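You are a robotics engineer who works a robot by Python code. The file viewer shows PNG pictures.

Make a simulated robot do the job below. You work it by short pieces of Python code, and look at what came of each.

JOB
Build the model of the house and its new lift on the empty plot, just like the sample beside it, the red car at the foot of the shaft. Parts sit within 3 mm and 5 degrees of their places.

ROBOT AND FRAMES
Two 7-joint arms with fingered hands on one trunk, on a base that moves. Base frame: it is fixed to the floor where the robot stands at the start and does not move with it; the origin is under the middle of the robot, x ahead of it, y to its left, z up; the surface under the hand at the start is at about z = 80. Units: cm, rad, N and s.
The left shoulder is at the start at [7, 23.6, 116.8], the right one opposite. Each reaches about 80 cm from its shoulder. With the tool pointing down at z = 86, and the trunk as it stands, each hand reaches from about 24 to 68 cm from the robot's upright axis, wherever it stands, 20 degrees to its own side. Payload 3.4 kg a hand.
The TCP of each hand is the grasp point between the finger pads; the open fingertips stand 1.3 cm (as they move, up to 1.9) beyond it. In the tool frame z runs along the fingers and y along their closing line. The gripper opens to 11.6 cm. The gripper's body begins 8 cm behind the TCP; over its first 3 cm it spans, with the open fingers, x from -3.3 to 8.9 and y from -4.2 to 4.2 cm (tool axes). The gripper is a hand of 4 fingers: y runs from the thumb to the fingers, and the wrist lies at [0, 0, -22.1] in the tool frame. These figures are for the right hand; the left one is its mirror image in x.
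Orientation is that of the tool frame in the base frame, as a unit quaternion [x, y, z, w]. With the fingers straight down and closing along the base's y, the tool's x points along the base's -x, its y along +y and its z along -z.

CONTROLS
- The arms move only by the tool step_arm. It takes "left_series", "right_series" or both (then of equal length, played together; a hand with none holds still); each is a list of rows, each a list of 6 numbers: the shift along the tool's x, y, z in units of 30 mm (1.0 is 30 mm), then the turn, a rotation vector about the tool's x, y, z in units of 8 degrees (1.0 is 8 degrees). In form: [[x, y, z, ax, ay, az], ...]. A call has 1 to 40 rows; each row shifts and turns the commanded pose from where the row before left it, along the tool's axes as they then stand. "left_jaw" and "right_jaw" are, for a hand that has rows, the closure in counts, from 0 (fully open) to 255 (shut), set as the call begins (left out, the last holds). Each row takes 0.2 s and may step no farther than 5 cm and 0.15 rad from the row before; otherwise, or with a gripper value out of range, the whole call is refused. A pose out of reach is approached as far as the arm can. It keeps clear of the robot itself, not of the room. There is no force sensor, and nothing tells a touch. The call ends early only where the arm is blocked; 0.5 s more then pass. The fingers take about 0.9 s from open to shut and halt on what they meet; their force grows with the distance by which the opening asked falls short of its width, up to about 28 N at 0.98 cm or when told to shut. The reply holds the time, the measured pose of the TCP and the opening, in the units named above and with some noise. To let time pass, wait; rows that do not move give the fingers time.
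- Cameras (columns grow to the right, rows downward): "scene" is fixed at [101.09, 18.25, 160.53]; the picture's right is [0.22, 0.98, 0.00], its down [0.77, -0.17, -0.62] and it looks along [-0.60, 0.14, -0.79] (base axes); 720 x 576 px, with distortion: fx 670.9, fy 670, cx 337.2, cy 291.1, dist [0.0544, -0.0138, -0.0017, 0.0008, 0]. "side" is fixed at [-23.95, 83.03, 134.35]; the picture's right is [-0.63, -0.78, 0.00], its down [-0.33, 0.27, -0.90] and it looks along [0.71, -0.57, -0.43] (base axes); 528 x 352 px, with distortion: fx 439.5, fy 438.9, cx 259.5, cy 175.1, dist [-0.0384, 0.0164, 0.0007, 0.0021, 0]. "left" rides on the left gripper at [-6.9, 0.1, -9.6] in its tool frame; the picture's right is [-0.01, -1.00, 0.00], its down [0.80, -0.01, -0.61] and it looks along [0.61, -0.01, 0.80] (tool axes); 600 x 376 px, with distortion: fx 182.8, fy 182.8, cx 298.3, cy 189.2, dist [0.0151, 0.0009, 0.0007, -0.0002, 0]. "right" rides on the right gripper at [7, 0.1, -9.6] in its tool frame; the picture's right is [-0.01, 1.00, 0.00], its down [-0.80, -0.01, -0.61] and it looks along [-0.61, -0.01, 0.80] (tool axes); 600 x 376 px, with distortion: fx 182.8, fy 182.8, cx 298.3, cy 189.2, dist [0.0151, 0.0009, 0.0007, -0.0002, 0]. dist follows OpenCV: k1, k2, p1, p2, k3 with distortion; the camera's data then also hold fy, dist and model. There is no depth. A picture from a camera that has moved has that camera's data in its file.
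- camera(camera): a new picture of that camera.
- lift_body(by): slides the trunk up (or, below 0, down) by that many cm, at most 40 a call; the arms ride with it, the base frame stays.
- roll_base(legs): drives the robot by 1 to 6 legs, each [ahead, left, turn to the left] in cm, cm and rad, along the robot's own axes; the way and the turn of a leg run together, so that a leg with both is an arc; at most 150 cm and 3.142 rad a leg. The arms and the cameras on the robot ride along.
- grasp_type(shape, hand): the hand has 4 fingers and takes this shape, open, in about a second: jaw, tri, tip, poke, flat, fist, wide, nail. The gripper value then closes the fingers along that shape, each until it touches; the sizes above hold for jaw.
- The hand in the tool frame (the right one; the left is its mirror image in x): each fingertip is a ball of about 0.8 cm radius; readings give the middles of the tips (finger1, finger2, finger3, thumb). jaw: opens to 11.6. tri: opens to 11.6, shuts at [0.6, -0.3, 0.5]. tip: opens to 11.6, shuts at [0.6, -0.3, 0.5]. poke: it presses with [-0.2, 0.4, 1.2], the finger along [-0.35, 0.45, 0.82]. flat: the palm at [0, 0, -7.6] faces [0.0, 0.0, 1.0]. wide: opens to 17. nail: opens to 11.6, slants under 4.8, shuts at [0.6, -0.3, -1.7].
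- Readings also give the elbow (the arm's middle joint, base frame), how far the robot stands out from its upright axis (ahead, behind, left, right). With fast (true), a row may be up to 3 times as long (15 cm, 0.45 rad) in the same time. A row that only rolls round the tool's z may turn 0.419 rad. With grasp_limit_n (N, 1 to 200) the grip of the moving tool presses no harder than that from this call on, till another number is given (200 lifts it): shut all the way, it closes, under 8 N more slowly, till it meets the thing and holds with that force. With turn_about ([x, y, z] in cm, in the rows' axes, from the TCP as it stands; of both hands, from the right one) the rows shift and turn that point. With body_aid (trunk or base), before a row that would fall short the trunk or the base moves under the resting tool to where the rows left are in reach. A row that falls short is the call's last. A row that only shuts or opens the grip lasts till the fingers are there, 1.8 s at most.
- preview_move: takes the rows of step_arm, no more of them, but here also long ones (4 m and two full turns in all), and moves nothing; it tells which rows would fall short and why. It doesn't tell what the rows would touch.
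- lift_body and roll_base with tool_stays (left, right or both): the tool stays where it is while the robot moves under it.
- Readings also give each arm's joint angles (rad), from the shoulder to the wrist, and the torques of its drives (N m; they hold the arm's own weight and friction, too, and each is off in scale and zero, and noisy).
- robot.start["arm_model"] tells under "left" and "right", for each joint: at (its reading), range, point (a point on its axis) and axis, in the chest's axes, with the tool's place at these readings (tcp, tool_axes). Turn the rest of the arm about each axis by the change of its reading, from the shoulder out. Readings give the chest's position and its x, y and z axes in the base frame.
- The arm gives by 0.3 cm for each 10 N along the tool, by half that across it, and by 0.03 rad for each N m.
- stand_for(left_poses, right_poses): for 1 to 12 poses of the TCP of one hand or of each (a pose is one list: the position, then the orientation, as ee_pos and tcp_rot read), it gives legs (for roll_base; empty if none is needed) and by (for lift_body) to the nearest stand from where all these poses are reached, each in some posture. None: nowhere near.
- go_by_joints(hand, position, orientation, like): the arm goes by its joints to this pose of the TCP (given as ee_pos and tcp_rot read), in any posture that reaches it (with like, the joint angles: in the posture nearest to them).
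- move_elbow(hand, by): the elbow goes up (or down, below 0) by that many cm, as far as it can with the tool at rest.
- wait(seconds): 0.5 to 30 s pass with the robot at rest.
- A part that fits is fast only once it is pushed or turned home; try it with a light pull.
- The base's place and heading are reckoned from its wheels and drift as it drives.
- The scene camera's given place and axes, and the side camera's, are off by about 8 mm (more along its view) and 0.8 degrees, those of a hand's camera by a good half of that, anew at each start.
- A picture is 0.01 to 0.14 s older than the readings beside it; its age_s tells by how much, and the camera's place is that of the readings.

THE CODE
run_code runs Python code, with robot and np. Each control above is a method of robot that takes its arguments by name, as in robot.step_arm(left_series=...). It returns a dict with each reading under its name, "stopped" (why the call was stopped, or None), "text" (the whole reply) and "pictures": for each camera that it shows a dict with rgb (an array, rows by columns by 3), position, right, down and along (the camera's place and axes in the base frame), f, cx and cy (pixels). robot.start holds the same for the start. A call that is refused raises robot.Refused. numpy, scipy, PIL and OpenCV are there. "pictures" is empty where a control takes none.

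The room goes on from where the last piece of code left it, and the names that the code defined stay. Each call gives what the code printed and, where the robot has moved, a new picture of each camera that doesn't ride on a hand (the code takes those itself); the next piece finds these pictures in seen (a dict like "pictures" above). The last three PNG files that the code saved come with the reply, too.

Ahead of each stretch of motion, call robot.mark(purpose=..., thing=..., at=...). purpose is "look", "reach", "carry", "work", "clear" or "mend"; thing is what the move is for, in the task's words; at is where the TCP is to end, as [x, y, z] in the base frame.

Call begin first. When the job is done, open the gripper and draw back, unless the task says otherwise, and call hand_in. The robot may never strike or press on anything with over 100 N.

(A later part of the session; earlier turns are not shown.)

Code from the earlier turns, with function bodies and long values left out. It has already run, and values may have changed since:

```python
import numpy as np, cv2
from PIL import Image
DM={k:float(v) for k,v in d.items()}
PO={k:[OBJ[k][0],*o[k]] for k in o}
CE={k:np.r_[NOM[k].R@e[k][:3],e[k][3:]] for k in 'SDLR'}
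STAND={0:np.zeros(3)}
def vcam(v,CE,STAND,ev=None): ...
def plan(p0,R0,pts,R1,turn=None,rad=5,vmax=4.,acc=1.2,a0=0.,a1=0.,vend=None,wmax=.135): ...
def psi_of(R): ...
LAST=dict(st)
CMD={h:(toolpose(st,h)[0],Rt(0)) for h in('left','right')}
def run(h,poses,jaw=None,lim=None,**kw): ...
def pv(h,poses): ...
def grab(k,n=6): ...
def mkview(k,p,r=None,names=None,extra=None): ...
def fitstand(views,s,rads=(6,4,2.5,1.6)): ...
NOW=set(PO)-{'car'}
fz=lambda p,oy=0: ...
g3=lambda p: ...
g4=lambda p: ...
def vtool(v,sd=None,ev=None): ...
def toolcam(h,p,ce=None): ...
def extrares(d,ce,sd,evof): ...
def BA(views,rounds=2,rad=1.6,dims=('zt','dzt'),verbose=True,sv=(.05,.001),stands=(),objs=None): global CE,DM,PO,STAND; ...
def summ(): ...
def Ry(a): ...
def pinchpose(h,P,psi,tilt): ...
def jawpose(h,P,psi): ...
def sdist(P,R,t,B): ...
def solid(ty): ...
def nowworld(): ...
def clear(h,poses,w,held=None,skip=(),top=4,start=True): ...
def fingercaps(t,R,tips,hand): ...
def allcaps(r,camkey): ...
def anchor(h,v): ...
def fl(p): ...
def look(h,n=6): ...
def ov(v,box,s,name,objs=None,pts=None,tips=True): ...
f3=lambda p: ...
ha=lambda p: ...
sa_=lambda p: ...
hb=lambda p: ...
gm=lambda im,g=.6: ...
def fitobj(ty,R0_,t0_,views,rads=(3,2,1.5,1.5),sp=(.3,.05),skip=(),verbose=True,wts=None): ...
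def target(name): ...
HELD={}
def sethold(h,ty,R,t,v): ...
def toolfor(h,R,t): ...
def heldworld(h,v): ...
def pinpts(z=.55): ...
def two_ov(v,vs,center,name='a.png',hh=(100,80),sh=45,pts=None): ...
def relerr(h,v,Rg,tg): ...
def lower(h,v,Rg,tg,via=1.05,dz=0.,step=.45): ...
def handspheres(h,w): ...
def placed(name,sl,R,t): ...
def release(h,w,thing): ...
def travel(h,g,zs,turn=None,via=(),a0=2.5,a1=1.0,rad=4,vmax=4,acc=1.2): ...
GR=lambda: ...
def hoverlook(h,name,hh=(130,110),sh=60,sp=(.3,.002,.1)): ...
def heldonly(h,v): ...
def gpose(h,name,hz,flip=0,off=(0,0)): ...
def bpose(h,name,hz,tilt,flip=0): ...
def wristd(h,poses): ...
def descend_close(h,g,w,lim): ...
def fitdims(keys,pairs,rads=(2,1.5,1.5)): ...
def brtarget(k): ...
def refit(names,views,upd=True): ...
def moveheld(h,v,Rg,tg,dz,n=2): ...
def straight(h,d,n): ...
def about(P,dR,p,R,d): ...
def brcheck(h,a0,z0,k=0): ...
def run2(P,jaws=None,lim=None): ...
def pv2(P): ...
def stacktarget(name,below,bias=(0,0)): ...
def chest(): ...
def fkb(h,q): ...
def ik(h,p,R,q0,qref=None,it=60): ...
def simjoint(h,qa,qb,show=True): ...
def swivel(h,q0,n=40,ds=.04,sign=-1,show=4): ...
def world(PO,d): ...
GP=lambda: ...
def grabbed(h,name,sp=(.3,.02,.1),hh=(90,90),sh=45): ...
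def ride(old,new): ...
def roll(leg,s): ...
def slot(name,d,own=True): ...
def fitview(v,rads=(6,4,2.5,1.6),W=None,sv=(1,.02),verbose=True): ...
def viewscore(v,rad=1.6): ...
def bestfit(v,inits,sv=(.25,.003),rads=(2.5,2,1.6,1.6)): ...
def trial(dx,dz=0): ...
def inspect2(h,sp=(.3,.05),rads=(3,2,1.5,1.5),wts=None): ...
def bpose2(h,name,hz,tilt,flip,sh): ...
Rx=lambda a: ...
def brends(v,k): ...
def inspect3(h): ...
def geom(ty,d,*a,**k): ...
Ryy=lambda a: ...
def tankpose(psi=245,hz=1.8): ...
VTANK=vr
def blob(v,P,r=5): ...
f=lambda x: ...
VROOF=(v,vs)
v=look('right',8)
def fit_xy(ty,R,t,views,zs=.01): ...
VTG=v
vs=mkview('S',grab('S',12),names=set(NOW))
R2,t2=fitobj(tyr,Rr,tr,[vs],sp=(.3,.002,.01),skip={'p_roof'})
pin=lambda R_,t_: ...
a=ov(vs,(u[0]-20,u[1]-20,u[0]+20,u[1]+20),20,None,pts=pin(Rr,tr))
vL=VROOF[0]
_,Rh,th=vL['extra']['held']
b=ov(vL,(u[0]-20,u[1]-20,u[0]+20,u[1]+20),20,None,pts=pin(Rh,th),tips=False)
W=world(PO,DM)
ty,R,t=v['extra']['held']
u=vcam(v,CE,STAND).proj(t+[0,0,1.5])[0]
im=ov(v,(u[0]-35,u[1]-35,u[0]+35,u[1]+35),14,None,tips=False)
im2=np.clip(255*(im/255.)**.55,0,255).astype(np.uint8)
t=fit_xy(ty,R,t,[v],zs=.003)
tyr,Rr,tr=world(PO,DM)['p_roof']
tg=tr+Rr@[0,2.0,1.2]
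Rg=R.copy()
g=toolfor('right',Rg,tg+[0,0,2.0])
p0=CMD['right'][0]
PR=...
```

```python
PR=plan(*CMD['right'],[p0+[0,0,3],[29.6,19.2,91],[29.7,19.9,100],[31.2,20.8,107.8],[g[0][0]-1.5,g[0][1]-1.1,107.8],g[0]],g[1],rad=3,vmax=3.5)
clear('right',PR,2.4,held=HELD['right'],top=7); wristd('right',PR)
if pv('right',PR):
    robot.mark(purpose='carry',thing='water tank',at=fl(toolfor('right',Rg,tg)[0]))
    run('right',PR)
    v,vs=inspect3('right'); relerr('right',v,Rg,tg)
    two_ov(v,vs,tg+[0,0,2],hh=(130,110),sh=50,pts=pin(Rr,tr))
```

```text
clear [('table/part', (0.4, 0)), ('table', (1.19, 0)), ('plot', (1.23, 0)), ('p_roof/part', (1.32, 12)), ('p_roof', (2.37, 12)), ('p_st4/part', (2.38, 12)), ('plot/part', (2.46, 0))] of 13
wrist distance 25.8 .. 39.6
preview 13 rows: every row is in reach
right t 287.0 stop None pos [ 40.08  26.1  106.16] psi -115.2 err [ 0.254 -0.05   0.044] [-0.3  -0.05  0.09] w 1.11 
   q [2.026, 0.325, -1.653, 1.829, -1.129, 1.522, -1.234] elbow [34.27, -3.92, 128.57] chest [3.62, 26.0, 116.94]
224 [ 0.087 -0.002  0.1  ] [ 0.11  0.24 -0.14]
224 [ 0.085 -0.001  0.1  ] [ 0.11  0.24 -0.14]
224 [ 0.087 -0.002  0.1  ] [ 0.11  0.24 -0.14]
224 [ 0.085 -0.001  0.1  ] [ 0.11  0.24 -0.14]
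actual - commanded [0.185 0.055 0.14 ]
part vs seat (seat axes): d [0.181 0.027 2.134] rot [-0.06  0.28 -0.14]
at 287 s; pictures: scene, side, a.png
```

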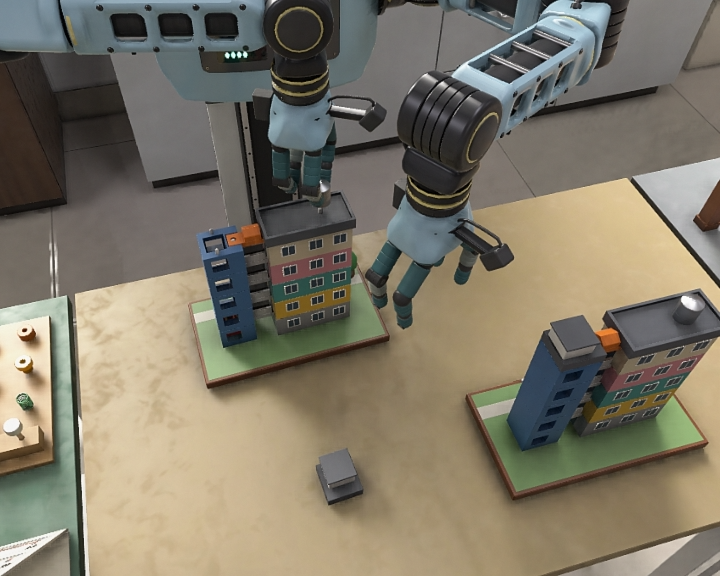

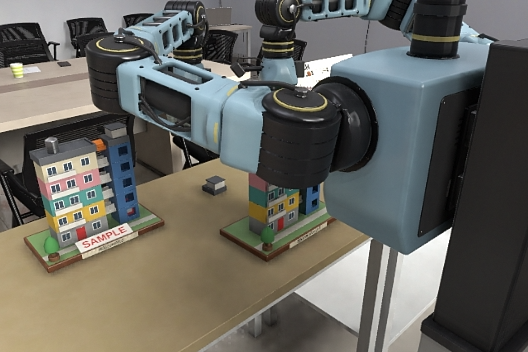

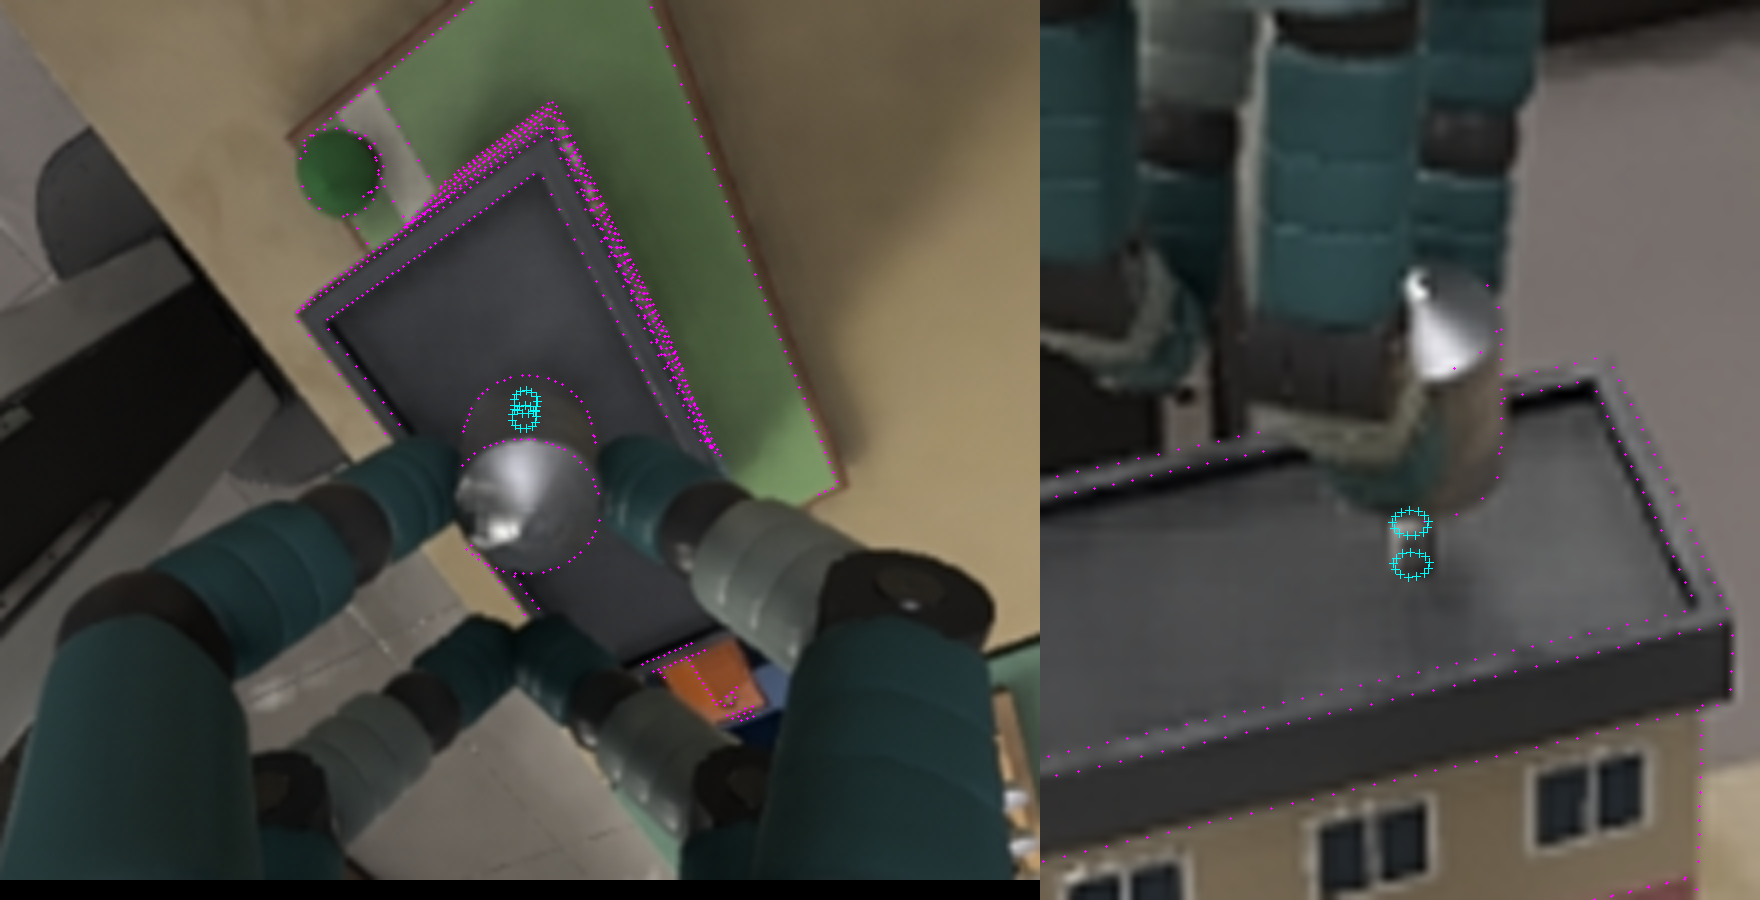

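```python
def tankrel(v,vs):
    ty,R,t=v['extra']['held']
    R1,t1=fitobj(ty,R,t,[v,vs],sp=(.1,.02,.002),rads=(2,1.5,1.5))
    t2=fit_xy(ty,R,t,[v],zs=.01)
    Rr1,tr1=fitobj(tyr,Rr,tr,[v],sp=(.15,.002,.01),skip={'p_roof'},rads=(2.5,2,1.5,1.5))
    Rr2,tr2=fitobj(tyr,Rr,tr,[vs],sp=(.1,.002,.01),skip={'p_roof'},rads=(2.5,2,1.5,1.5))
    s1=tr1+Rr1@[0,2,1.2]; s2=tr2+Rr2@[0,2,1.2]
    print('tank - seat: held',t-tg,' refit6',t1-s1,' xy',t2-s1,' seat hand',s1-tg,' seat scene',s2-tg)
    u=vcam(v,CE,STAND).proj(t+[0,0,1])[0]
    im=ov(v,(u[0]-70,u[1]-75,u[0]+70,u[1]+55),8,None,tips=False)
    Image.fromarray(np.clip(255*(im/255.)**.6,0,255).astype(np.uint8)).save('b.png')
    return t1,t2,s1
t1,t2,s1=tankrel(v,vs)
```

```text
fit tank t [ 41.185  28.368 103.675] yaw 7.2 tilt [ 1.4 -1.9] shift [0.041 0.064 0.009] [2.  1.1 0. ] n [41, 16] med 0.32 sd [0.025 0.019 0.028 0.379 0.472 0.114]
xy fit shift [ 0.086 -0.042 -0.003] n [58] med 0.75
fit roof t [ 41.162  26.255 100.295] yaw 5.9 tilt [-0.1  0.2] shift [-0.01  -0.01  -0.037] [-0.2 -0.1  0.1] n [111] med 0.3 sd [0.009 0.006 0.017 0.1   0.111 0.103]
fit roof t [ 41.233  26.288 100.434] yaw 5.8 tilt [ 0.  -0.1] shift [0.061 0.023 0.102] [ 0.1  0.  -0.1] n [137] med 0.29 sd [0.052 0.012 0.055 0.105 0.11  0.14 ]
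tank - seat: held [0.176 0.05  2.134]  refit6 [0.231 0.121 2.186]  xy [0.277 0.015 2.173]  seat hand [-0.014 -0.007 -0.043]  seat scene [0.064 0.022 0.104]
at 287 s; pictures: b.png
```

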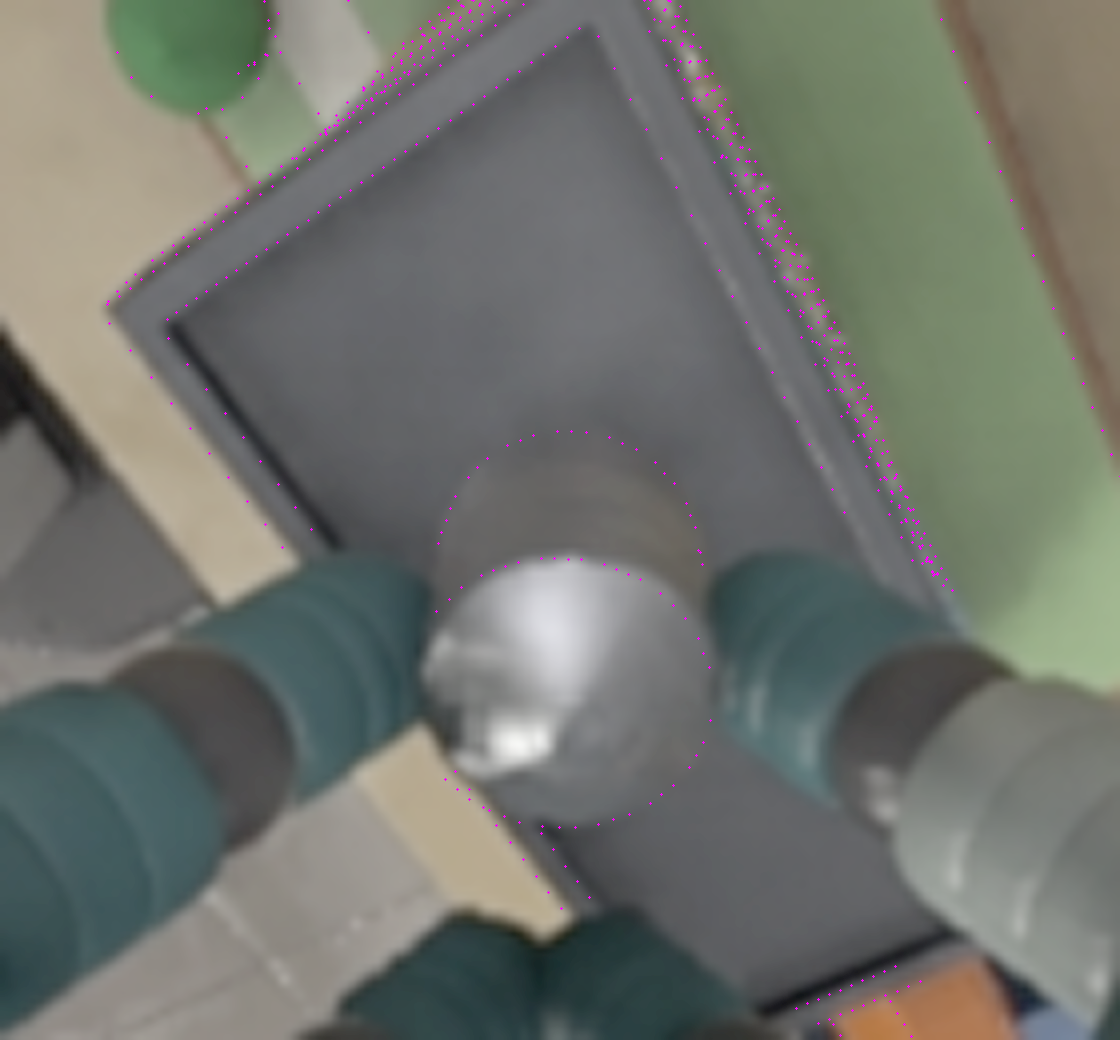

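```python
print(LAST['right_fingertips'])
ty,R,t=v['extra']['held']; u=vcam(v,CE,STAND).proj(t+[0,0,1.5])[0]; box=(int(u[0])-32,int(u[1])-34,int(u[0])+32,int(u[1])+30)
ims=[]
VTG['extra']={'held':heldworld('right',VTG)}
for q in (VTG,v):
    im=ov(q,box,13,None,tips=False); ims.append(np.clip(255*(im/255.)**.6,0,255).astype(np.uint8))
Image.fromarray(np.hstack(ims)).save('b.png')
u=vcam(vs,CE,STAND).proj(t+[0,0,.7])[0]
ov(vs,(u[0]-25,u[1]-25,u[0]+25,u[1]+25),18,'a.png',pts=pin(Rr,tr))
```

```text
[[1.86, 1.92, 0.4], [-1.94, 0.38, 0.37], [-1.85, -0.75, 0.38], [1.89, -1.58, 0.38]]
at 287 s; pictures: b.png, a.png
```

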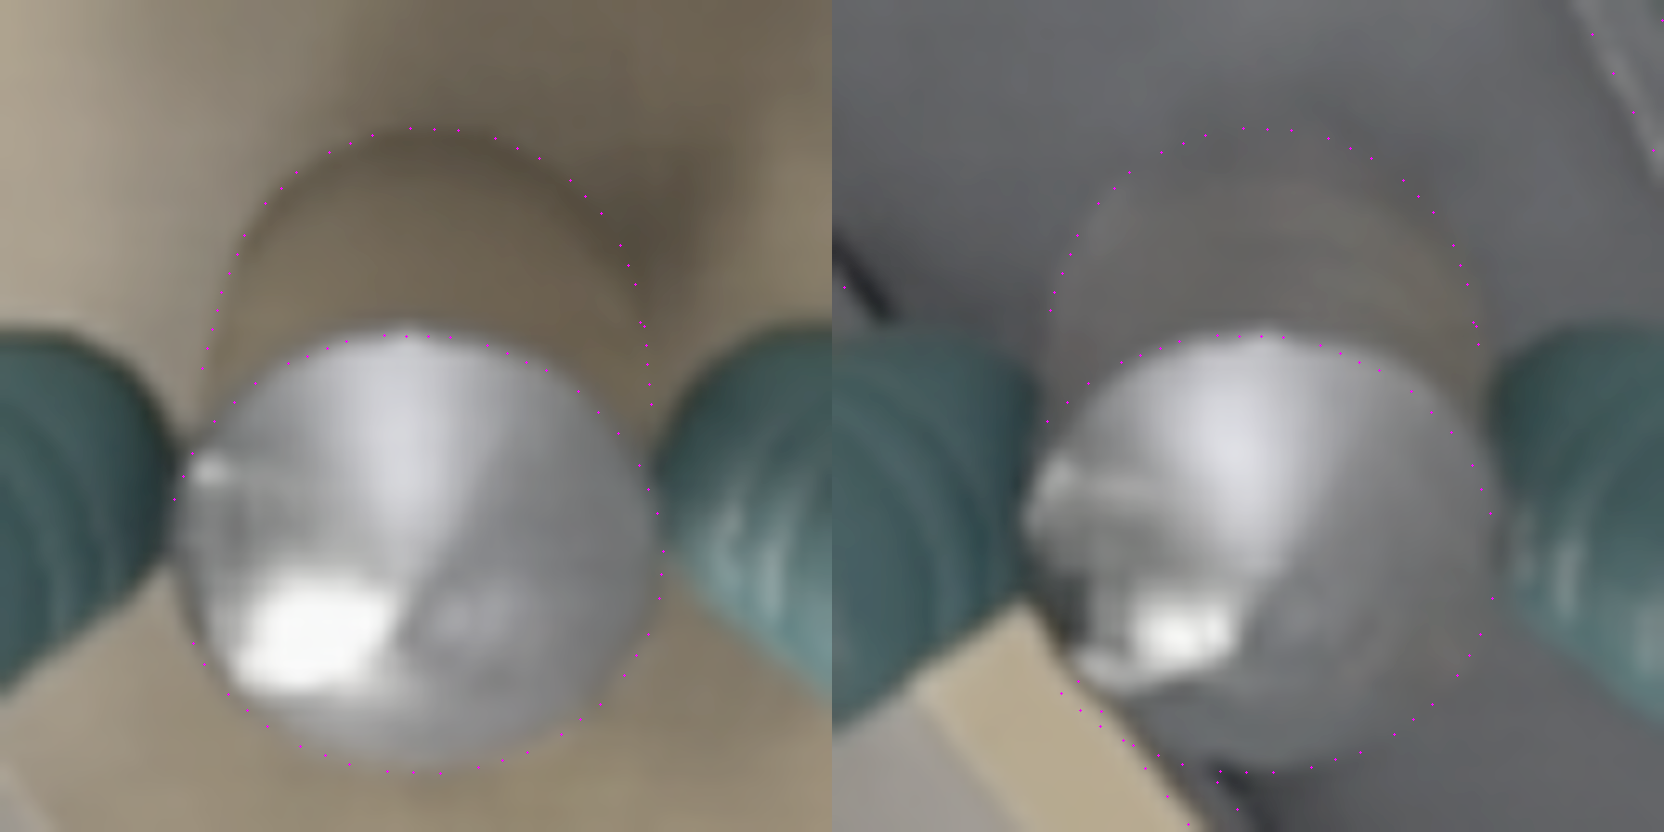

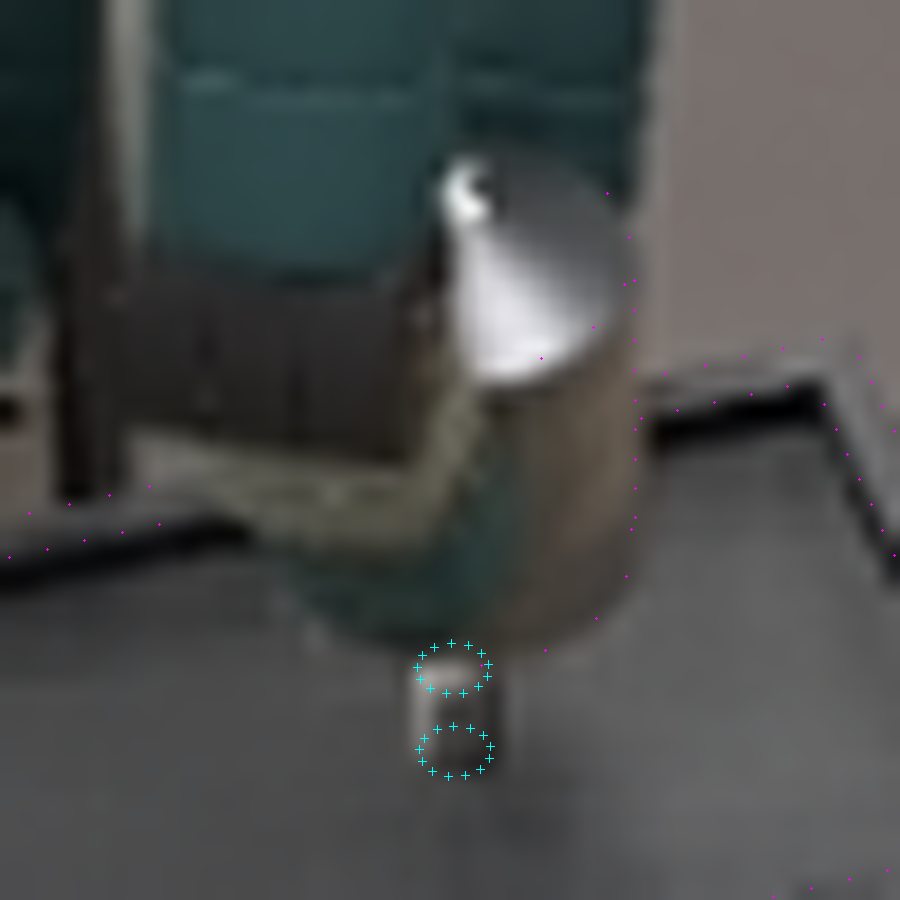

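```python
sethold('right',ty,R,t2,v); tg=np.r_[s1[:2],tg[2]]
moveheld('right',v,Rg,tg,1.1,n=2)
v,vs=inspect3('right'); relerr('right',v,Rg,tg)
t1,t2,s1=tankrel(v,vs)
t=v['extra']['held'][2]; u=vcam(vs,CE,STAND).proj(t+[0,0,.7])[0]
ov(vs,(u[0]-25,u[1]-25,u[0]+25,u[1]+25),18,'a.png',pts=pin(Rr,tr))
```

```text
right t 287.9 stop None pos [ 39.71  26.26 105.19] psi -115.2 err [-0.016  0.076 -0.028] [-0.4  -0.11  0.09] w 1.11 
   q [2.014, 0.326, -1.665, 1.855, -1.148, 1.501, -1.216] elbow [34.24, -4.16, 128.05] chest [3.62, 26.0, 116.94]
222 [-0.004  0.005  0.044] [ 0.03  0.19 -0.22]
222 [-0.004  0.005  0.044] [ 0.03  0.19 -0.22]
223 [-0.005  0.005  0.044] [ 0.03  0.19 -0.22]
222 [-0.004  0.005  0.044] [ 0.03  0.19 -0.22]
actual - commanded [ 0.032  0.051 -0.013]
part vs seat (seat axes): d [0.044 0.033 1.082] rot [-0.25 -0.06 -0.14]
fit tank t [ 40.96   28.406 102.602] yaw 7.2 tilt [ 1.  -2.3] shift [-0.034  0.121 -0.012] [ 2.5  1.1 -0. ] n [47, 16] med 0.34 sd [0.018 0.018 0.026 0.349 0.365 0.114]
xy fit shift [ 0.02  -0.002 -0.007] n [57] med 0.58
fit roof t [ 41.158  26.253 100.292] yaw 5.9 tilt [-0.1  0.2] shift [-0.014 -0.012 -0.04 ] [-0.2 -0.1  0. ] n [106] med 0.36 sd [0.008 0.006 0.016 0.097 0.111 0.099]
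fit roof t [ 41.231  26.29  100.429] yaw 5.8 tilt [ 0.1 -0.1] shift [0.059 0.025 0.097] [ 0.1  0.1 -0.1] n [152] med 0.28 sd [0.052 0.012 0.054 0.105 0.11  0.139]
tank - seat: held [0.04  0.038 1.082]  refit6 [0.008 0.16  1.116]  xy [0.062 0.037 1.121]  seat hand [-0.002 -0.001 -0.046]  seat scene [0.078 0.031 0.099]
at 288 s; pictures: scene, side, b.png, a.png
```

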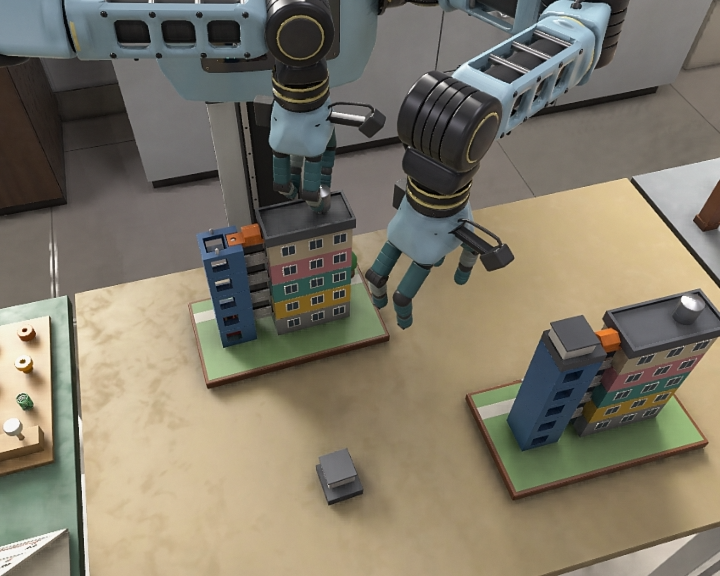

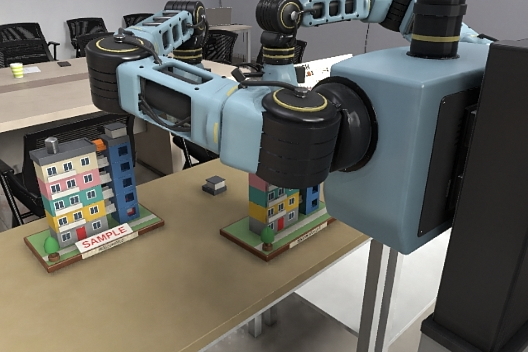

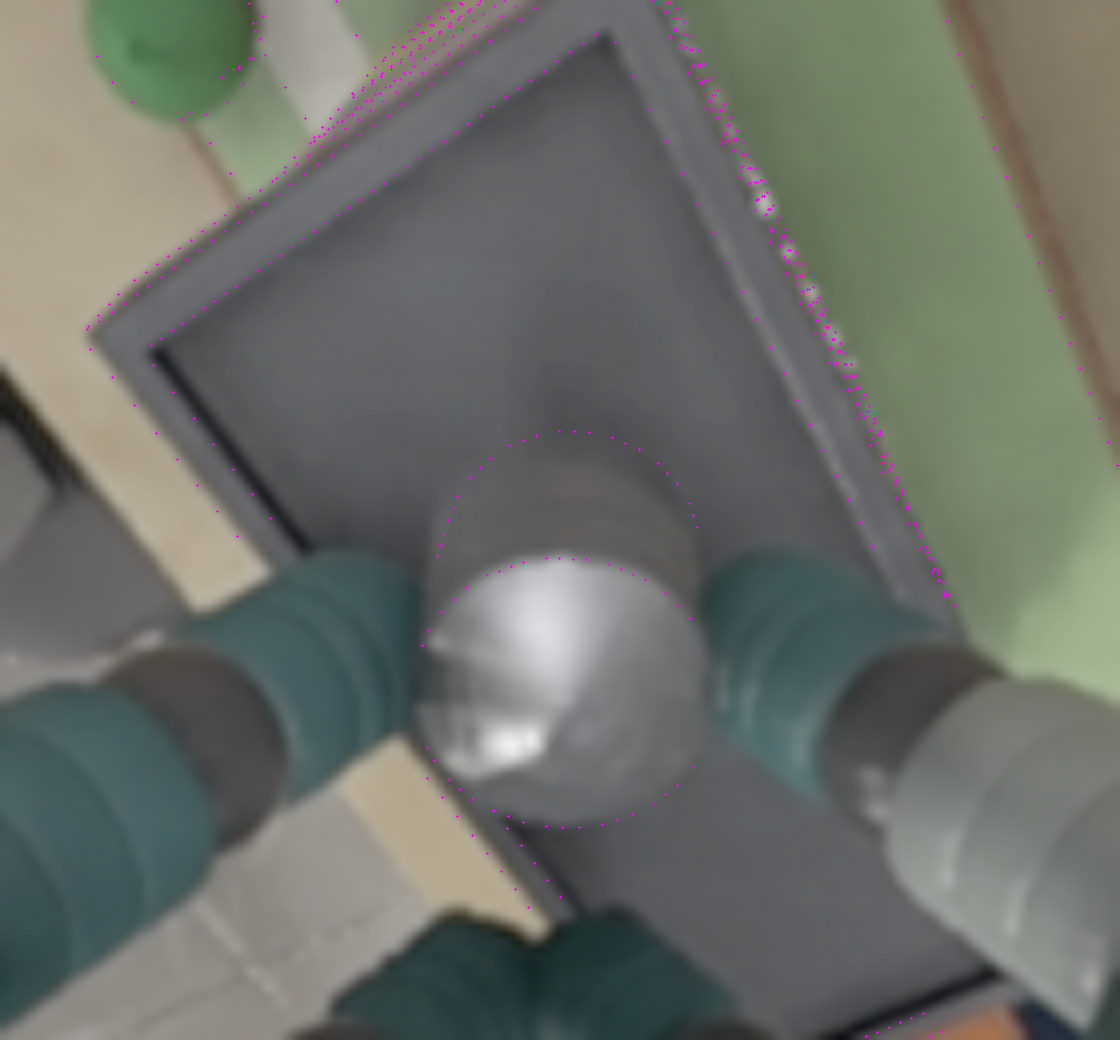

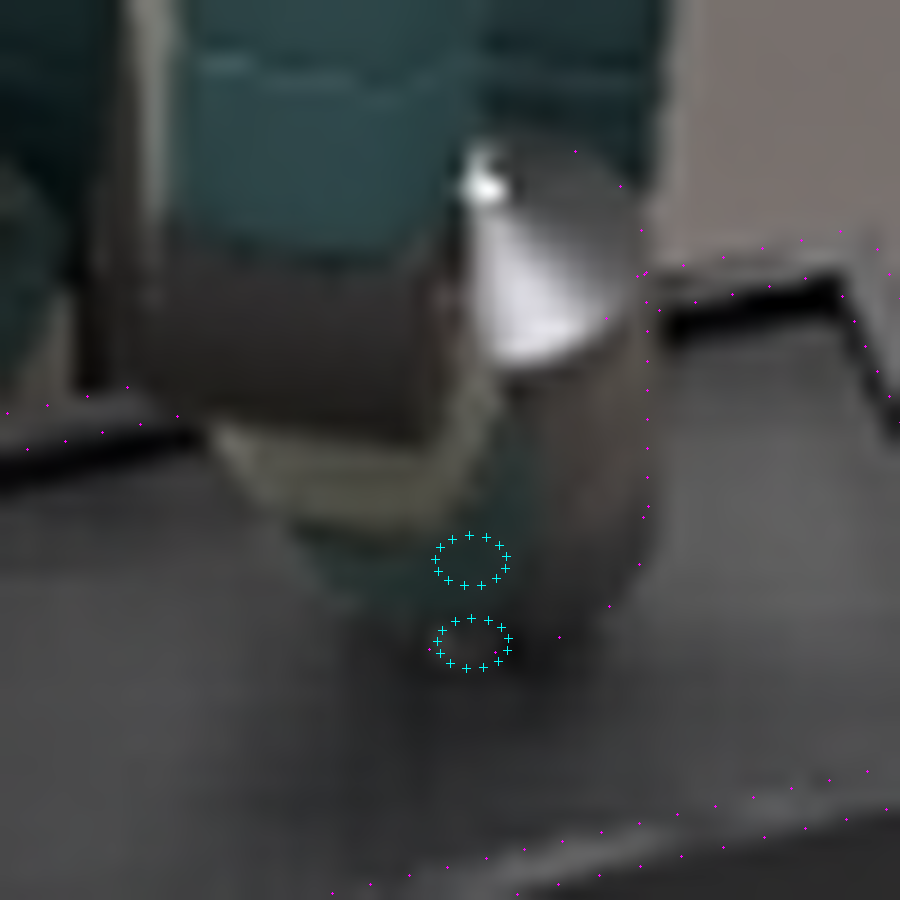

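```python
p,R_=CMD['right']; d=np.array([-.03,-.06,0])
run('right',[(p+d+[0,0,-z],R_) for z in(.22,.55,.9,1.18)])
v,vs=inspect3('right'); relerr('right',v,Rg,tg)
t1,t2,s1=tankrel(v,vs)
t=v['extra']['held'][2]; u=vcam(vs,CE,STAND).proj(t+[0,0,.7])[0]
ov(vs,(u[0]-25,u[1]-25,u[0]+25,u[1]+25),18,'a.png',pts=pin(Rr,tr))
```

```text
right t 289.0 stop None pos [ 39.76  26.1  104.05] psi -115.2 err [ 0.064 -0.024  0.012] [-0.4  -0.11  0.09] w 1.11 
   q [1.998, 0.33, -1.679, 1.869, -1.171, 1.484, -1.211] elbow [34.56, -4.08, 127.69] chest [3.6, 26.0, 116.95]
216 [ 0.08  -0.133  0.14 ] [-0.11  0.31 -0.07]
216 [ 0.08  -0.133  0.141] [-0.11  0.31 -0.07]
216 [ 0.08  -0.133  0.14 ] [-0.11  0.31 -0.07]
217 [ 0.08  -0.133  0.14 ] [-0.11  0.31 -0.07]
actual - commanded [ 0.075 -0.     0.136]
part vs seat (seat axes): d [ 0.04  -0.083  0.048] rot [-0.32  0.02 -0.14]
fit tank t [ 40.991  28.272 101.568] yaw 7.2 tilt [ 0.4 -1.6] shift [-0.013  0.101 -0.012] [1.9 0.4 0. ] n [41, 10] med 0.41 sd [0.032 0.023 0.025 0.452 0.625 0.114]
xy fit shift [ 0.01   0.007 -0.007] n [60] med 0.41
fit roof t [ 41.17   26.255 100.299] yaw 6.0 tilt [-0.1  0.1] shift [-0.002 -0.01  -0.033] [-0.1 -0.1  0.1] n [95] med 0.33 sd [0.009 0.006 0.015 0.095 0.11  0.107]
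fit roof t [ 41.232  26.273 100.436] yaw 5.9 tilt [ 0.  -0.1] shift [0.06  0.008 0.104] [0.1 0.  0.1] n [156] med 0.27 sd [0.052 0.012 0.054 0.105 0.109 0.137]
tank - seat: held [ 0.05  -0.077  0.048]  refit6 [0.031 0.024 0.073]  xy [ 0.054 -0.07   0.079]  seat hand [ 0.007  0.    -0.038]  seat scene [0.074 0.014 0.106]
at 289 s; pictures: scene, side, b.png, a.png
```

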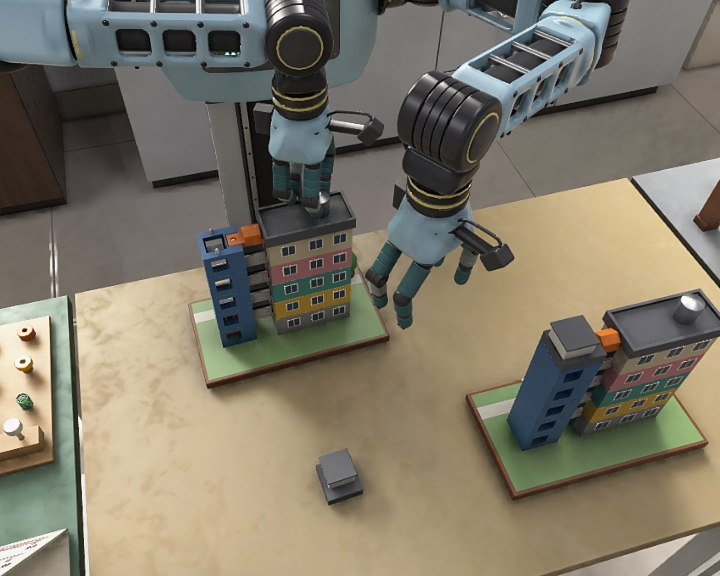

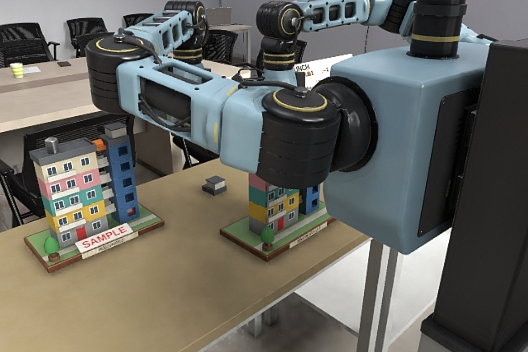

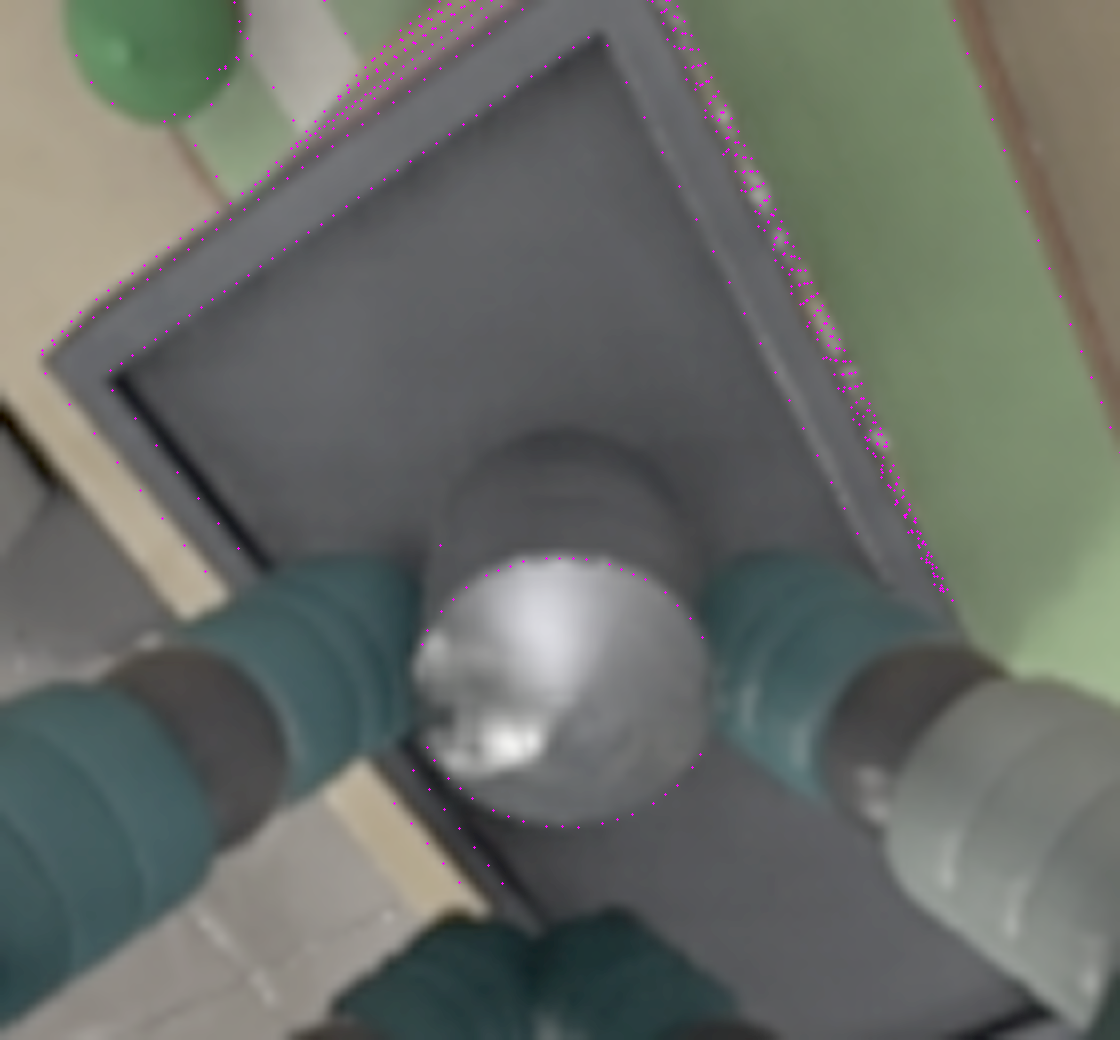

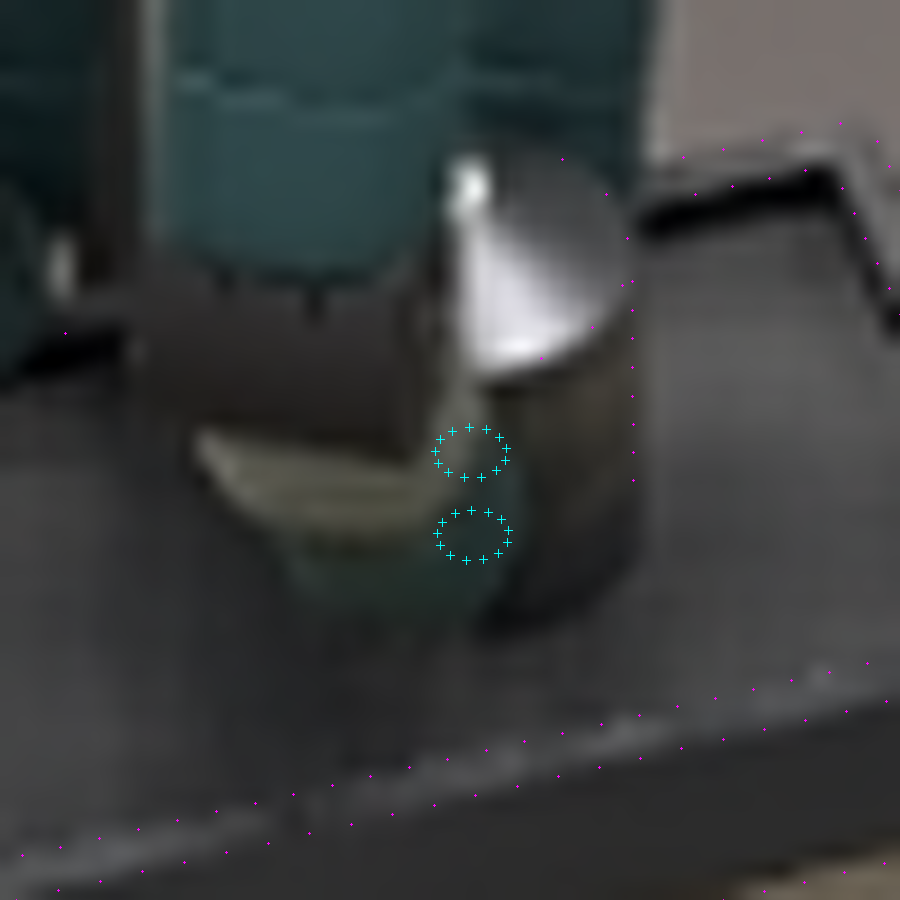

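```python
PO['p_tank']=['tank',s1[0]+.02,s1[1],0.,'tank']; NOW.add('p_tank')
_slot_old=slot
def slot(name,d,own=True):
    ty,p=_slot_old(name,d,own)
    return (ty,p+[0,0,.2]) if name=='tank' else (ty,p)
print(world(PO,DM)['p_tank'][2])
release('right',4.0,'water tank')
p0,R_=CMD['right']; gR=(np.array([32.,-12,106.]),R_)
PR=plan(p0,R_,[p0+[0,0,5],[36,12,109],gR[0]],R_,rad=2.5); clear('right',PR,4.0); wristd('right',PR); pv('right',PR); print([fl(p) for p,_ in PR])
v=look('right',6); fitview(v,rads=(3,2,1.6,1.6),sv=(.15,.003)); vs=mkview('S',grab('S',6),names=set(NOW)); two_ov(v,vs,tg+[0,0,1.5],hh=(80,70),sh=35)
```

```text
[ 40.98   28.248 101.532]
right t 290.2 stop None pos [ 39.68  26.19 103.88] psi -115.2 err [-0.016  0.066 -0.158] [-0.4  -0.11  0.09] w 3.99 
   q [1.995, 0.33, -1.682, 1.871, -1.173, 1.48, -1.211] elbow [34.49, -3.92, 127.7] chest [3.62, 26.0, 116.94]
clear [('p_tank', (0.45, 0)), ('p_roof', (0.71, 0)), ('p_st4', (1.63, 0)), ('p_br4', (2.69, 0))] of 14
wrist distance 27.0 .. 39.6
preview 14 rows: every row is in reach
[[39.7, 26.12, 104.84], [39.69, 26.11, 106.8], [39.23, 24.36, 108.98], [38.24, 20.58, 109.02], [37.25, 16.77, 109.01], [36.27, 12.97, 108.98], [35.52, 9.12, 108.64], [34.88, 5.28, 108.16], [34.24, 1.43, 107.68], [33.6, -2.42, 107.2], [32.96, -6.25, 106.72], [32.45, -9.3, 106.34], [32.13, -11.22, 106.1], [32.0, -12.0, 106.0]]
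view R e [ 0.102 -0.104  0.073] [-0.1   0.23 -0.02] med px 0.17 n 349
at 290 s; pictures: scene, side, a.png
```

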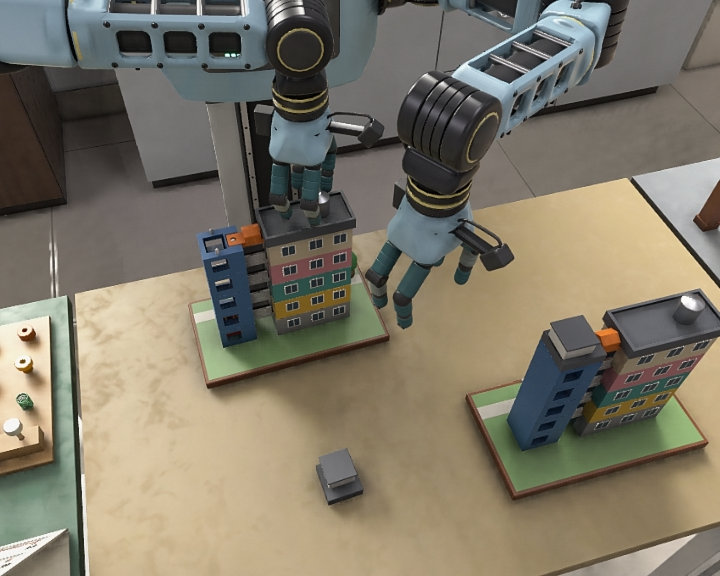

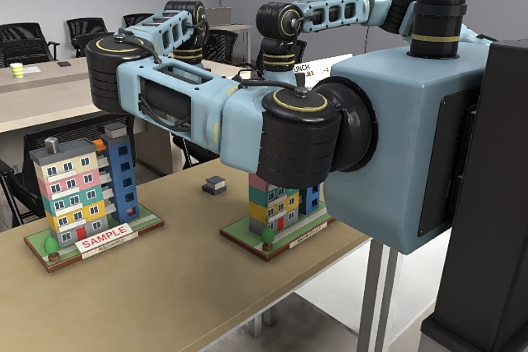

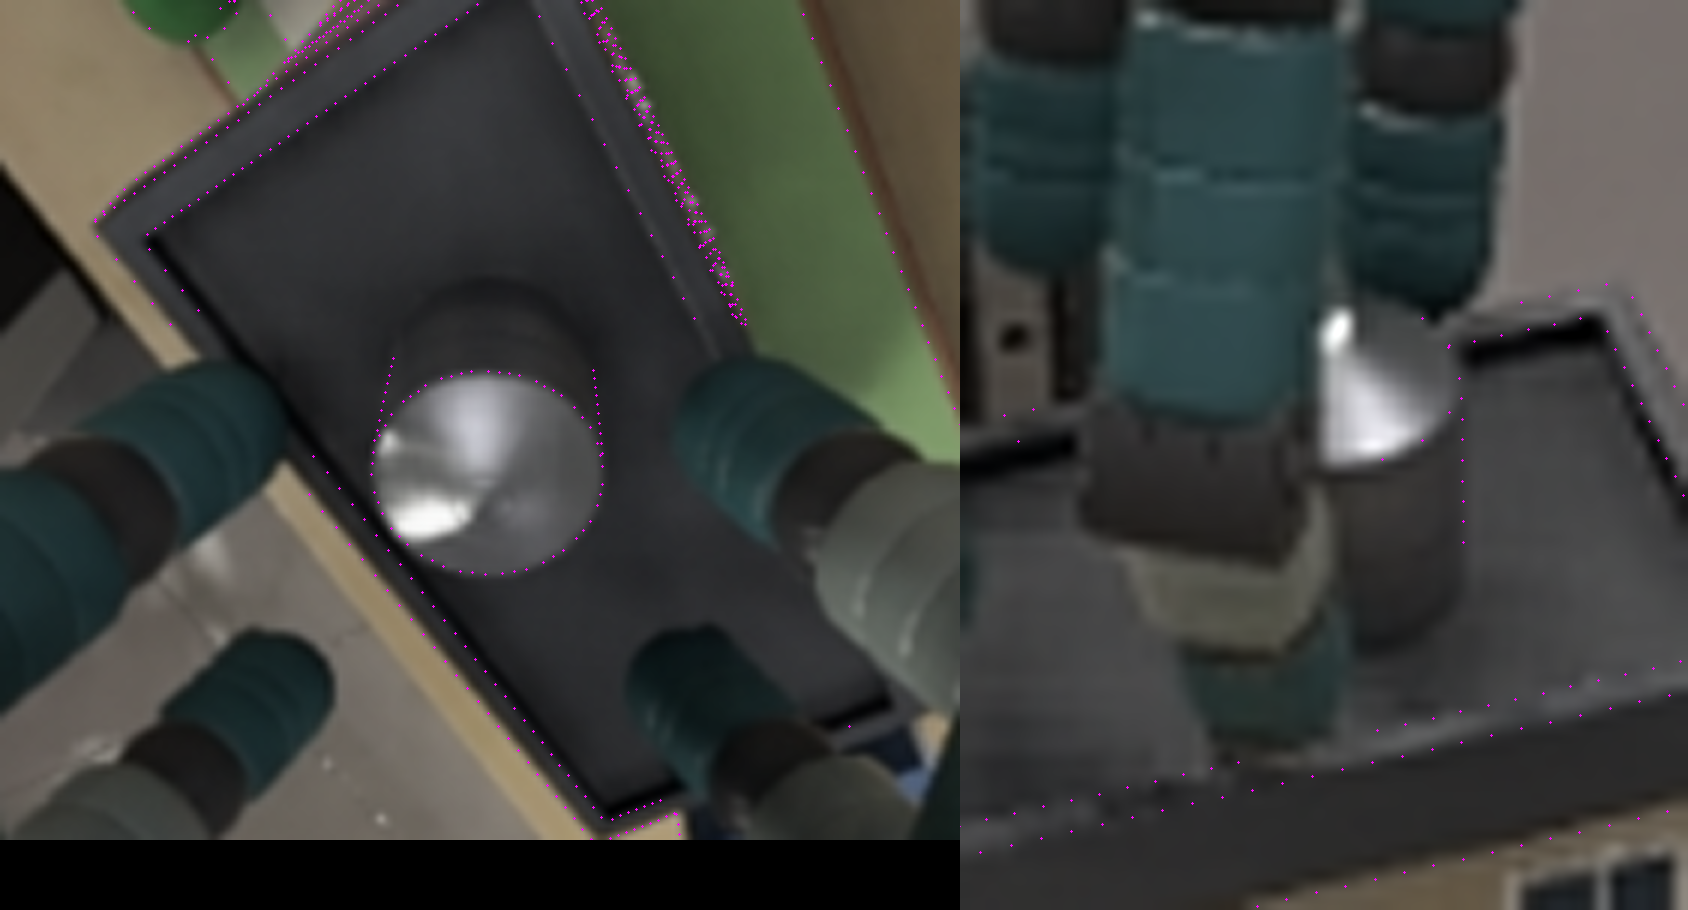

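```python
robot.mark(purpose='clear',thing='water tank',at=fl(gR[0]))
run('right',PR)
gC=gpose('left','cap',1.2); print(gC[0],psi_of(gC[1]))
sh=np.array(LAST['chest position'])+[6.75,23.6,0]
for d in (8,9,10,10.7): print(d,np.linalg.norm(gC[0]+[0,0,22.1]-sh-[d,0,0]))
print(LAST['robot x, y, heading'], [k for k in LAST.keys()])
print({k:LAST[k] for k in LAST if 'stand' in k or 'ahead' in k})
```

```text
right t 294.5 stop None pos [ 31.99 -12.27 105.99] psi -115.2 err [-0.01 -0.27 -0.01] [-0.33 -0.21  0.09] w 3.99 
   q [2.094, 1.775, -1.616, 2.314, -1.309, 1.983, -2.114] elbow [7.4, -24.83, 115.66] chest [3.49, 25.86, 116.87]
[66.796 24.524 81.515] 7.0190939238601695
8 56.17069031210018
9 55.30854347774925
10 54.451111220270725
10.7 53.85383445184607
[3.32, 25.58, -0.011] ['stopped', 'text', 'time', 'left_ee_pos', 'left_tcp_rot', 'left_width', 'left_shape', 'left_fingertips', 'left_joint angles', 'left_joint torques', 'left_elbow', 'right_ee_pos', 'right_tcp_rot', 'right_width', 'right_shape', 'right_fingertips', 'right_joint angles', 'right_joint torques', 'right_elbow', 'trunk travel left (down, up)', 'robot x, y, heading', 'stands out', 'chest position', 'chest axes', 'pictures', 'arm_model', "right joints allow a turn about the tool's z of", "left joints allow a turn about the tool's z of"]
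{'stands out': [62.0, 26.3, 39.2, 57.4]}
at 294 s; pictures: scene, side
```

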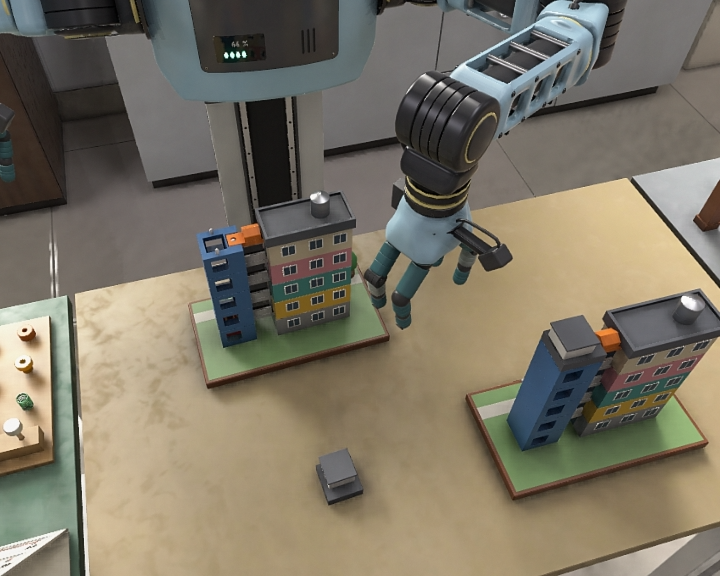

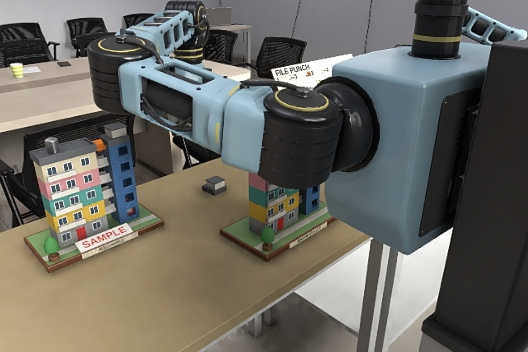

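```python
robot.mark(purpose='reach',thing='cap of the lift shaft',at=fl(gC[0]))
roll([10,0,0],4)
vl=look('left',6); vr=look('right',6)
fitstand([vl,vr],4); print(STAND[4])
a=ov(vl,(0,0,600,376),2,'a.png'); b=ov(vr,(0,0,600,376),2,'b.png')
```

```text
rolled None [ 9.91 -0.17 -0.11] 0.0001009704984511299 [13.32, 25.77, -0.012] 296.4
left t 296.4 stop None pos [ 66.45  35.94 104.03] psi 29.8 err [0. 0. 0.] [-0.19 -0.17 -0.21] w 7.35 
   q [1.74, 0.443, -1.524, 1.351, -1.447, 1.716, -0.119] elbow [45.88, 58.18, 121.13] chest [13.4, 25.69, 116.76]
right t 296.4 stop None pos [ 41.85 -12.23 105.94] psi -115.2 err [0. 0. 0.] [-0.33 -0.21  0.08] w 3.99 
   q [2.094, 1.773, -1.616, 2.314, -1.309, 1.983, -2.114] elbow [17.21, -25.14, 115.46] chest [13.4, 25.69, 116.76]
6 [0.428 0.195 0.009] 2.97
4 [0.448 0.156 0.01 ] 2.39
2.5 [0.486 0.091 0.011] 1.62
1.6 [0.526 0.037 0.012] 1.23
[0.526 0.037 0.012]
at 296 s; pictures: scene, side, a.png, b.png
```

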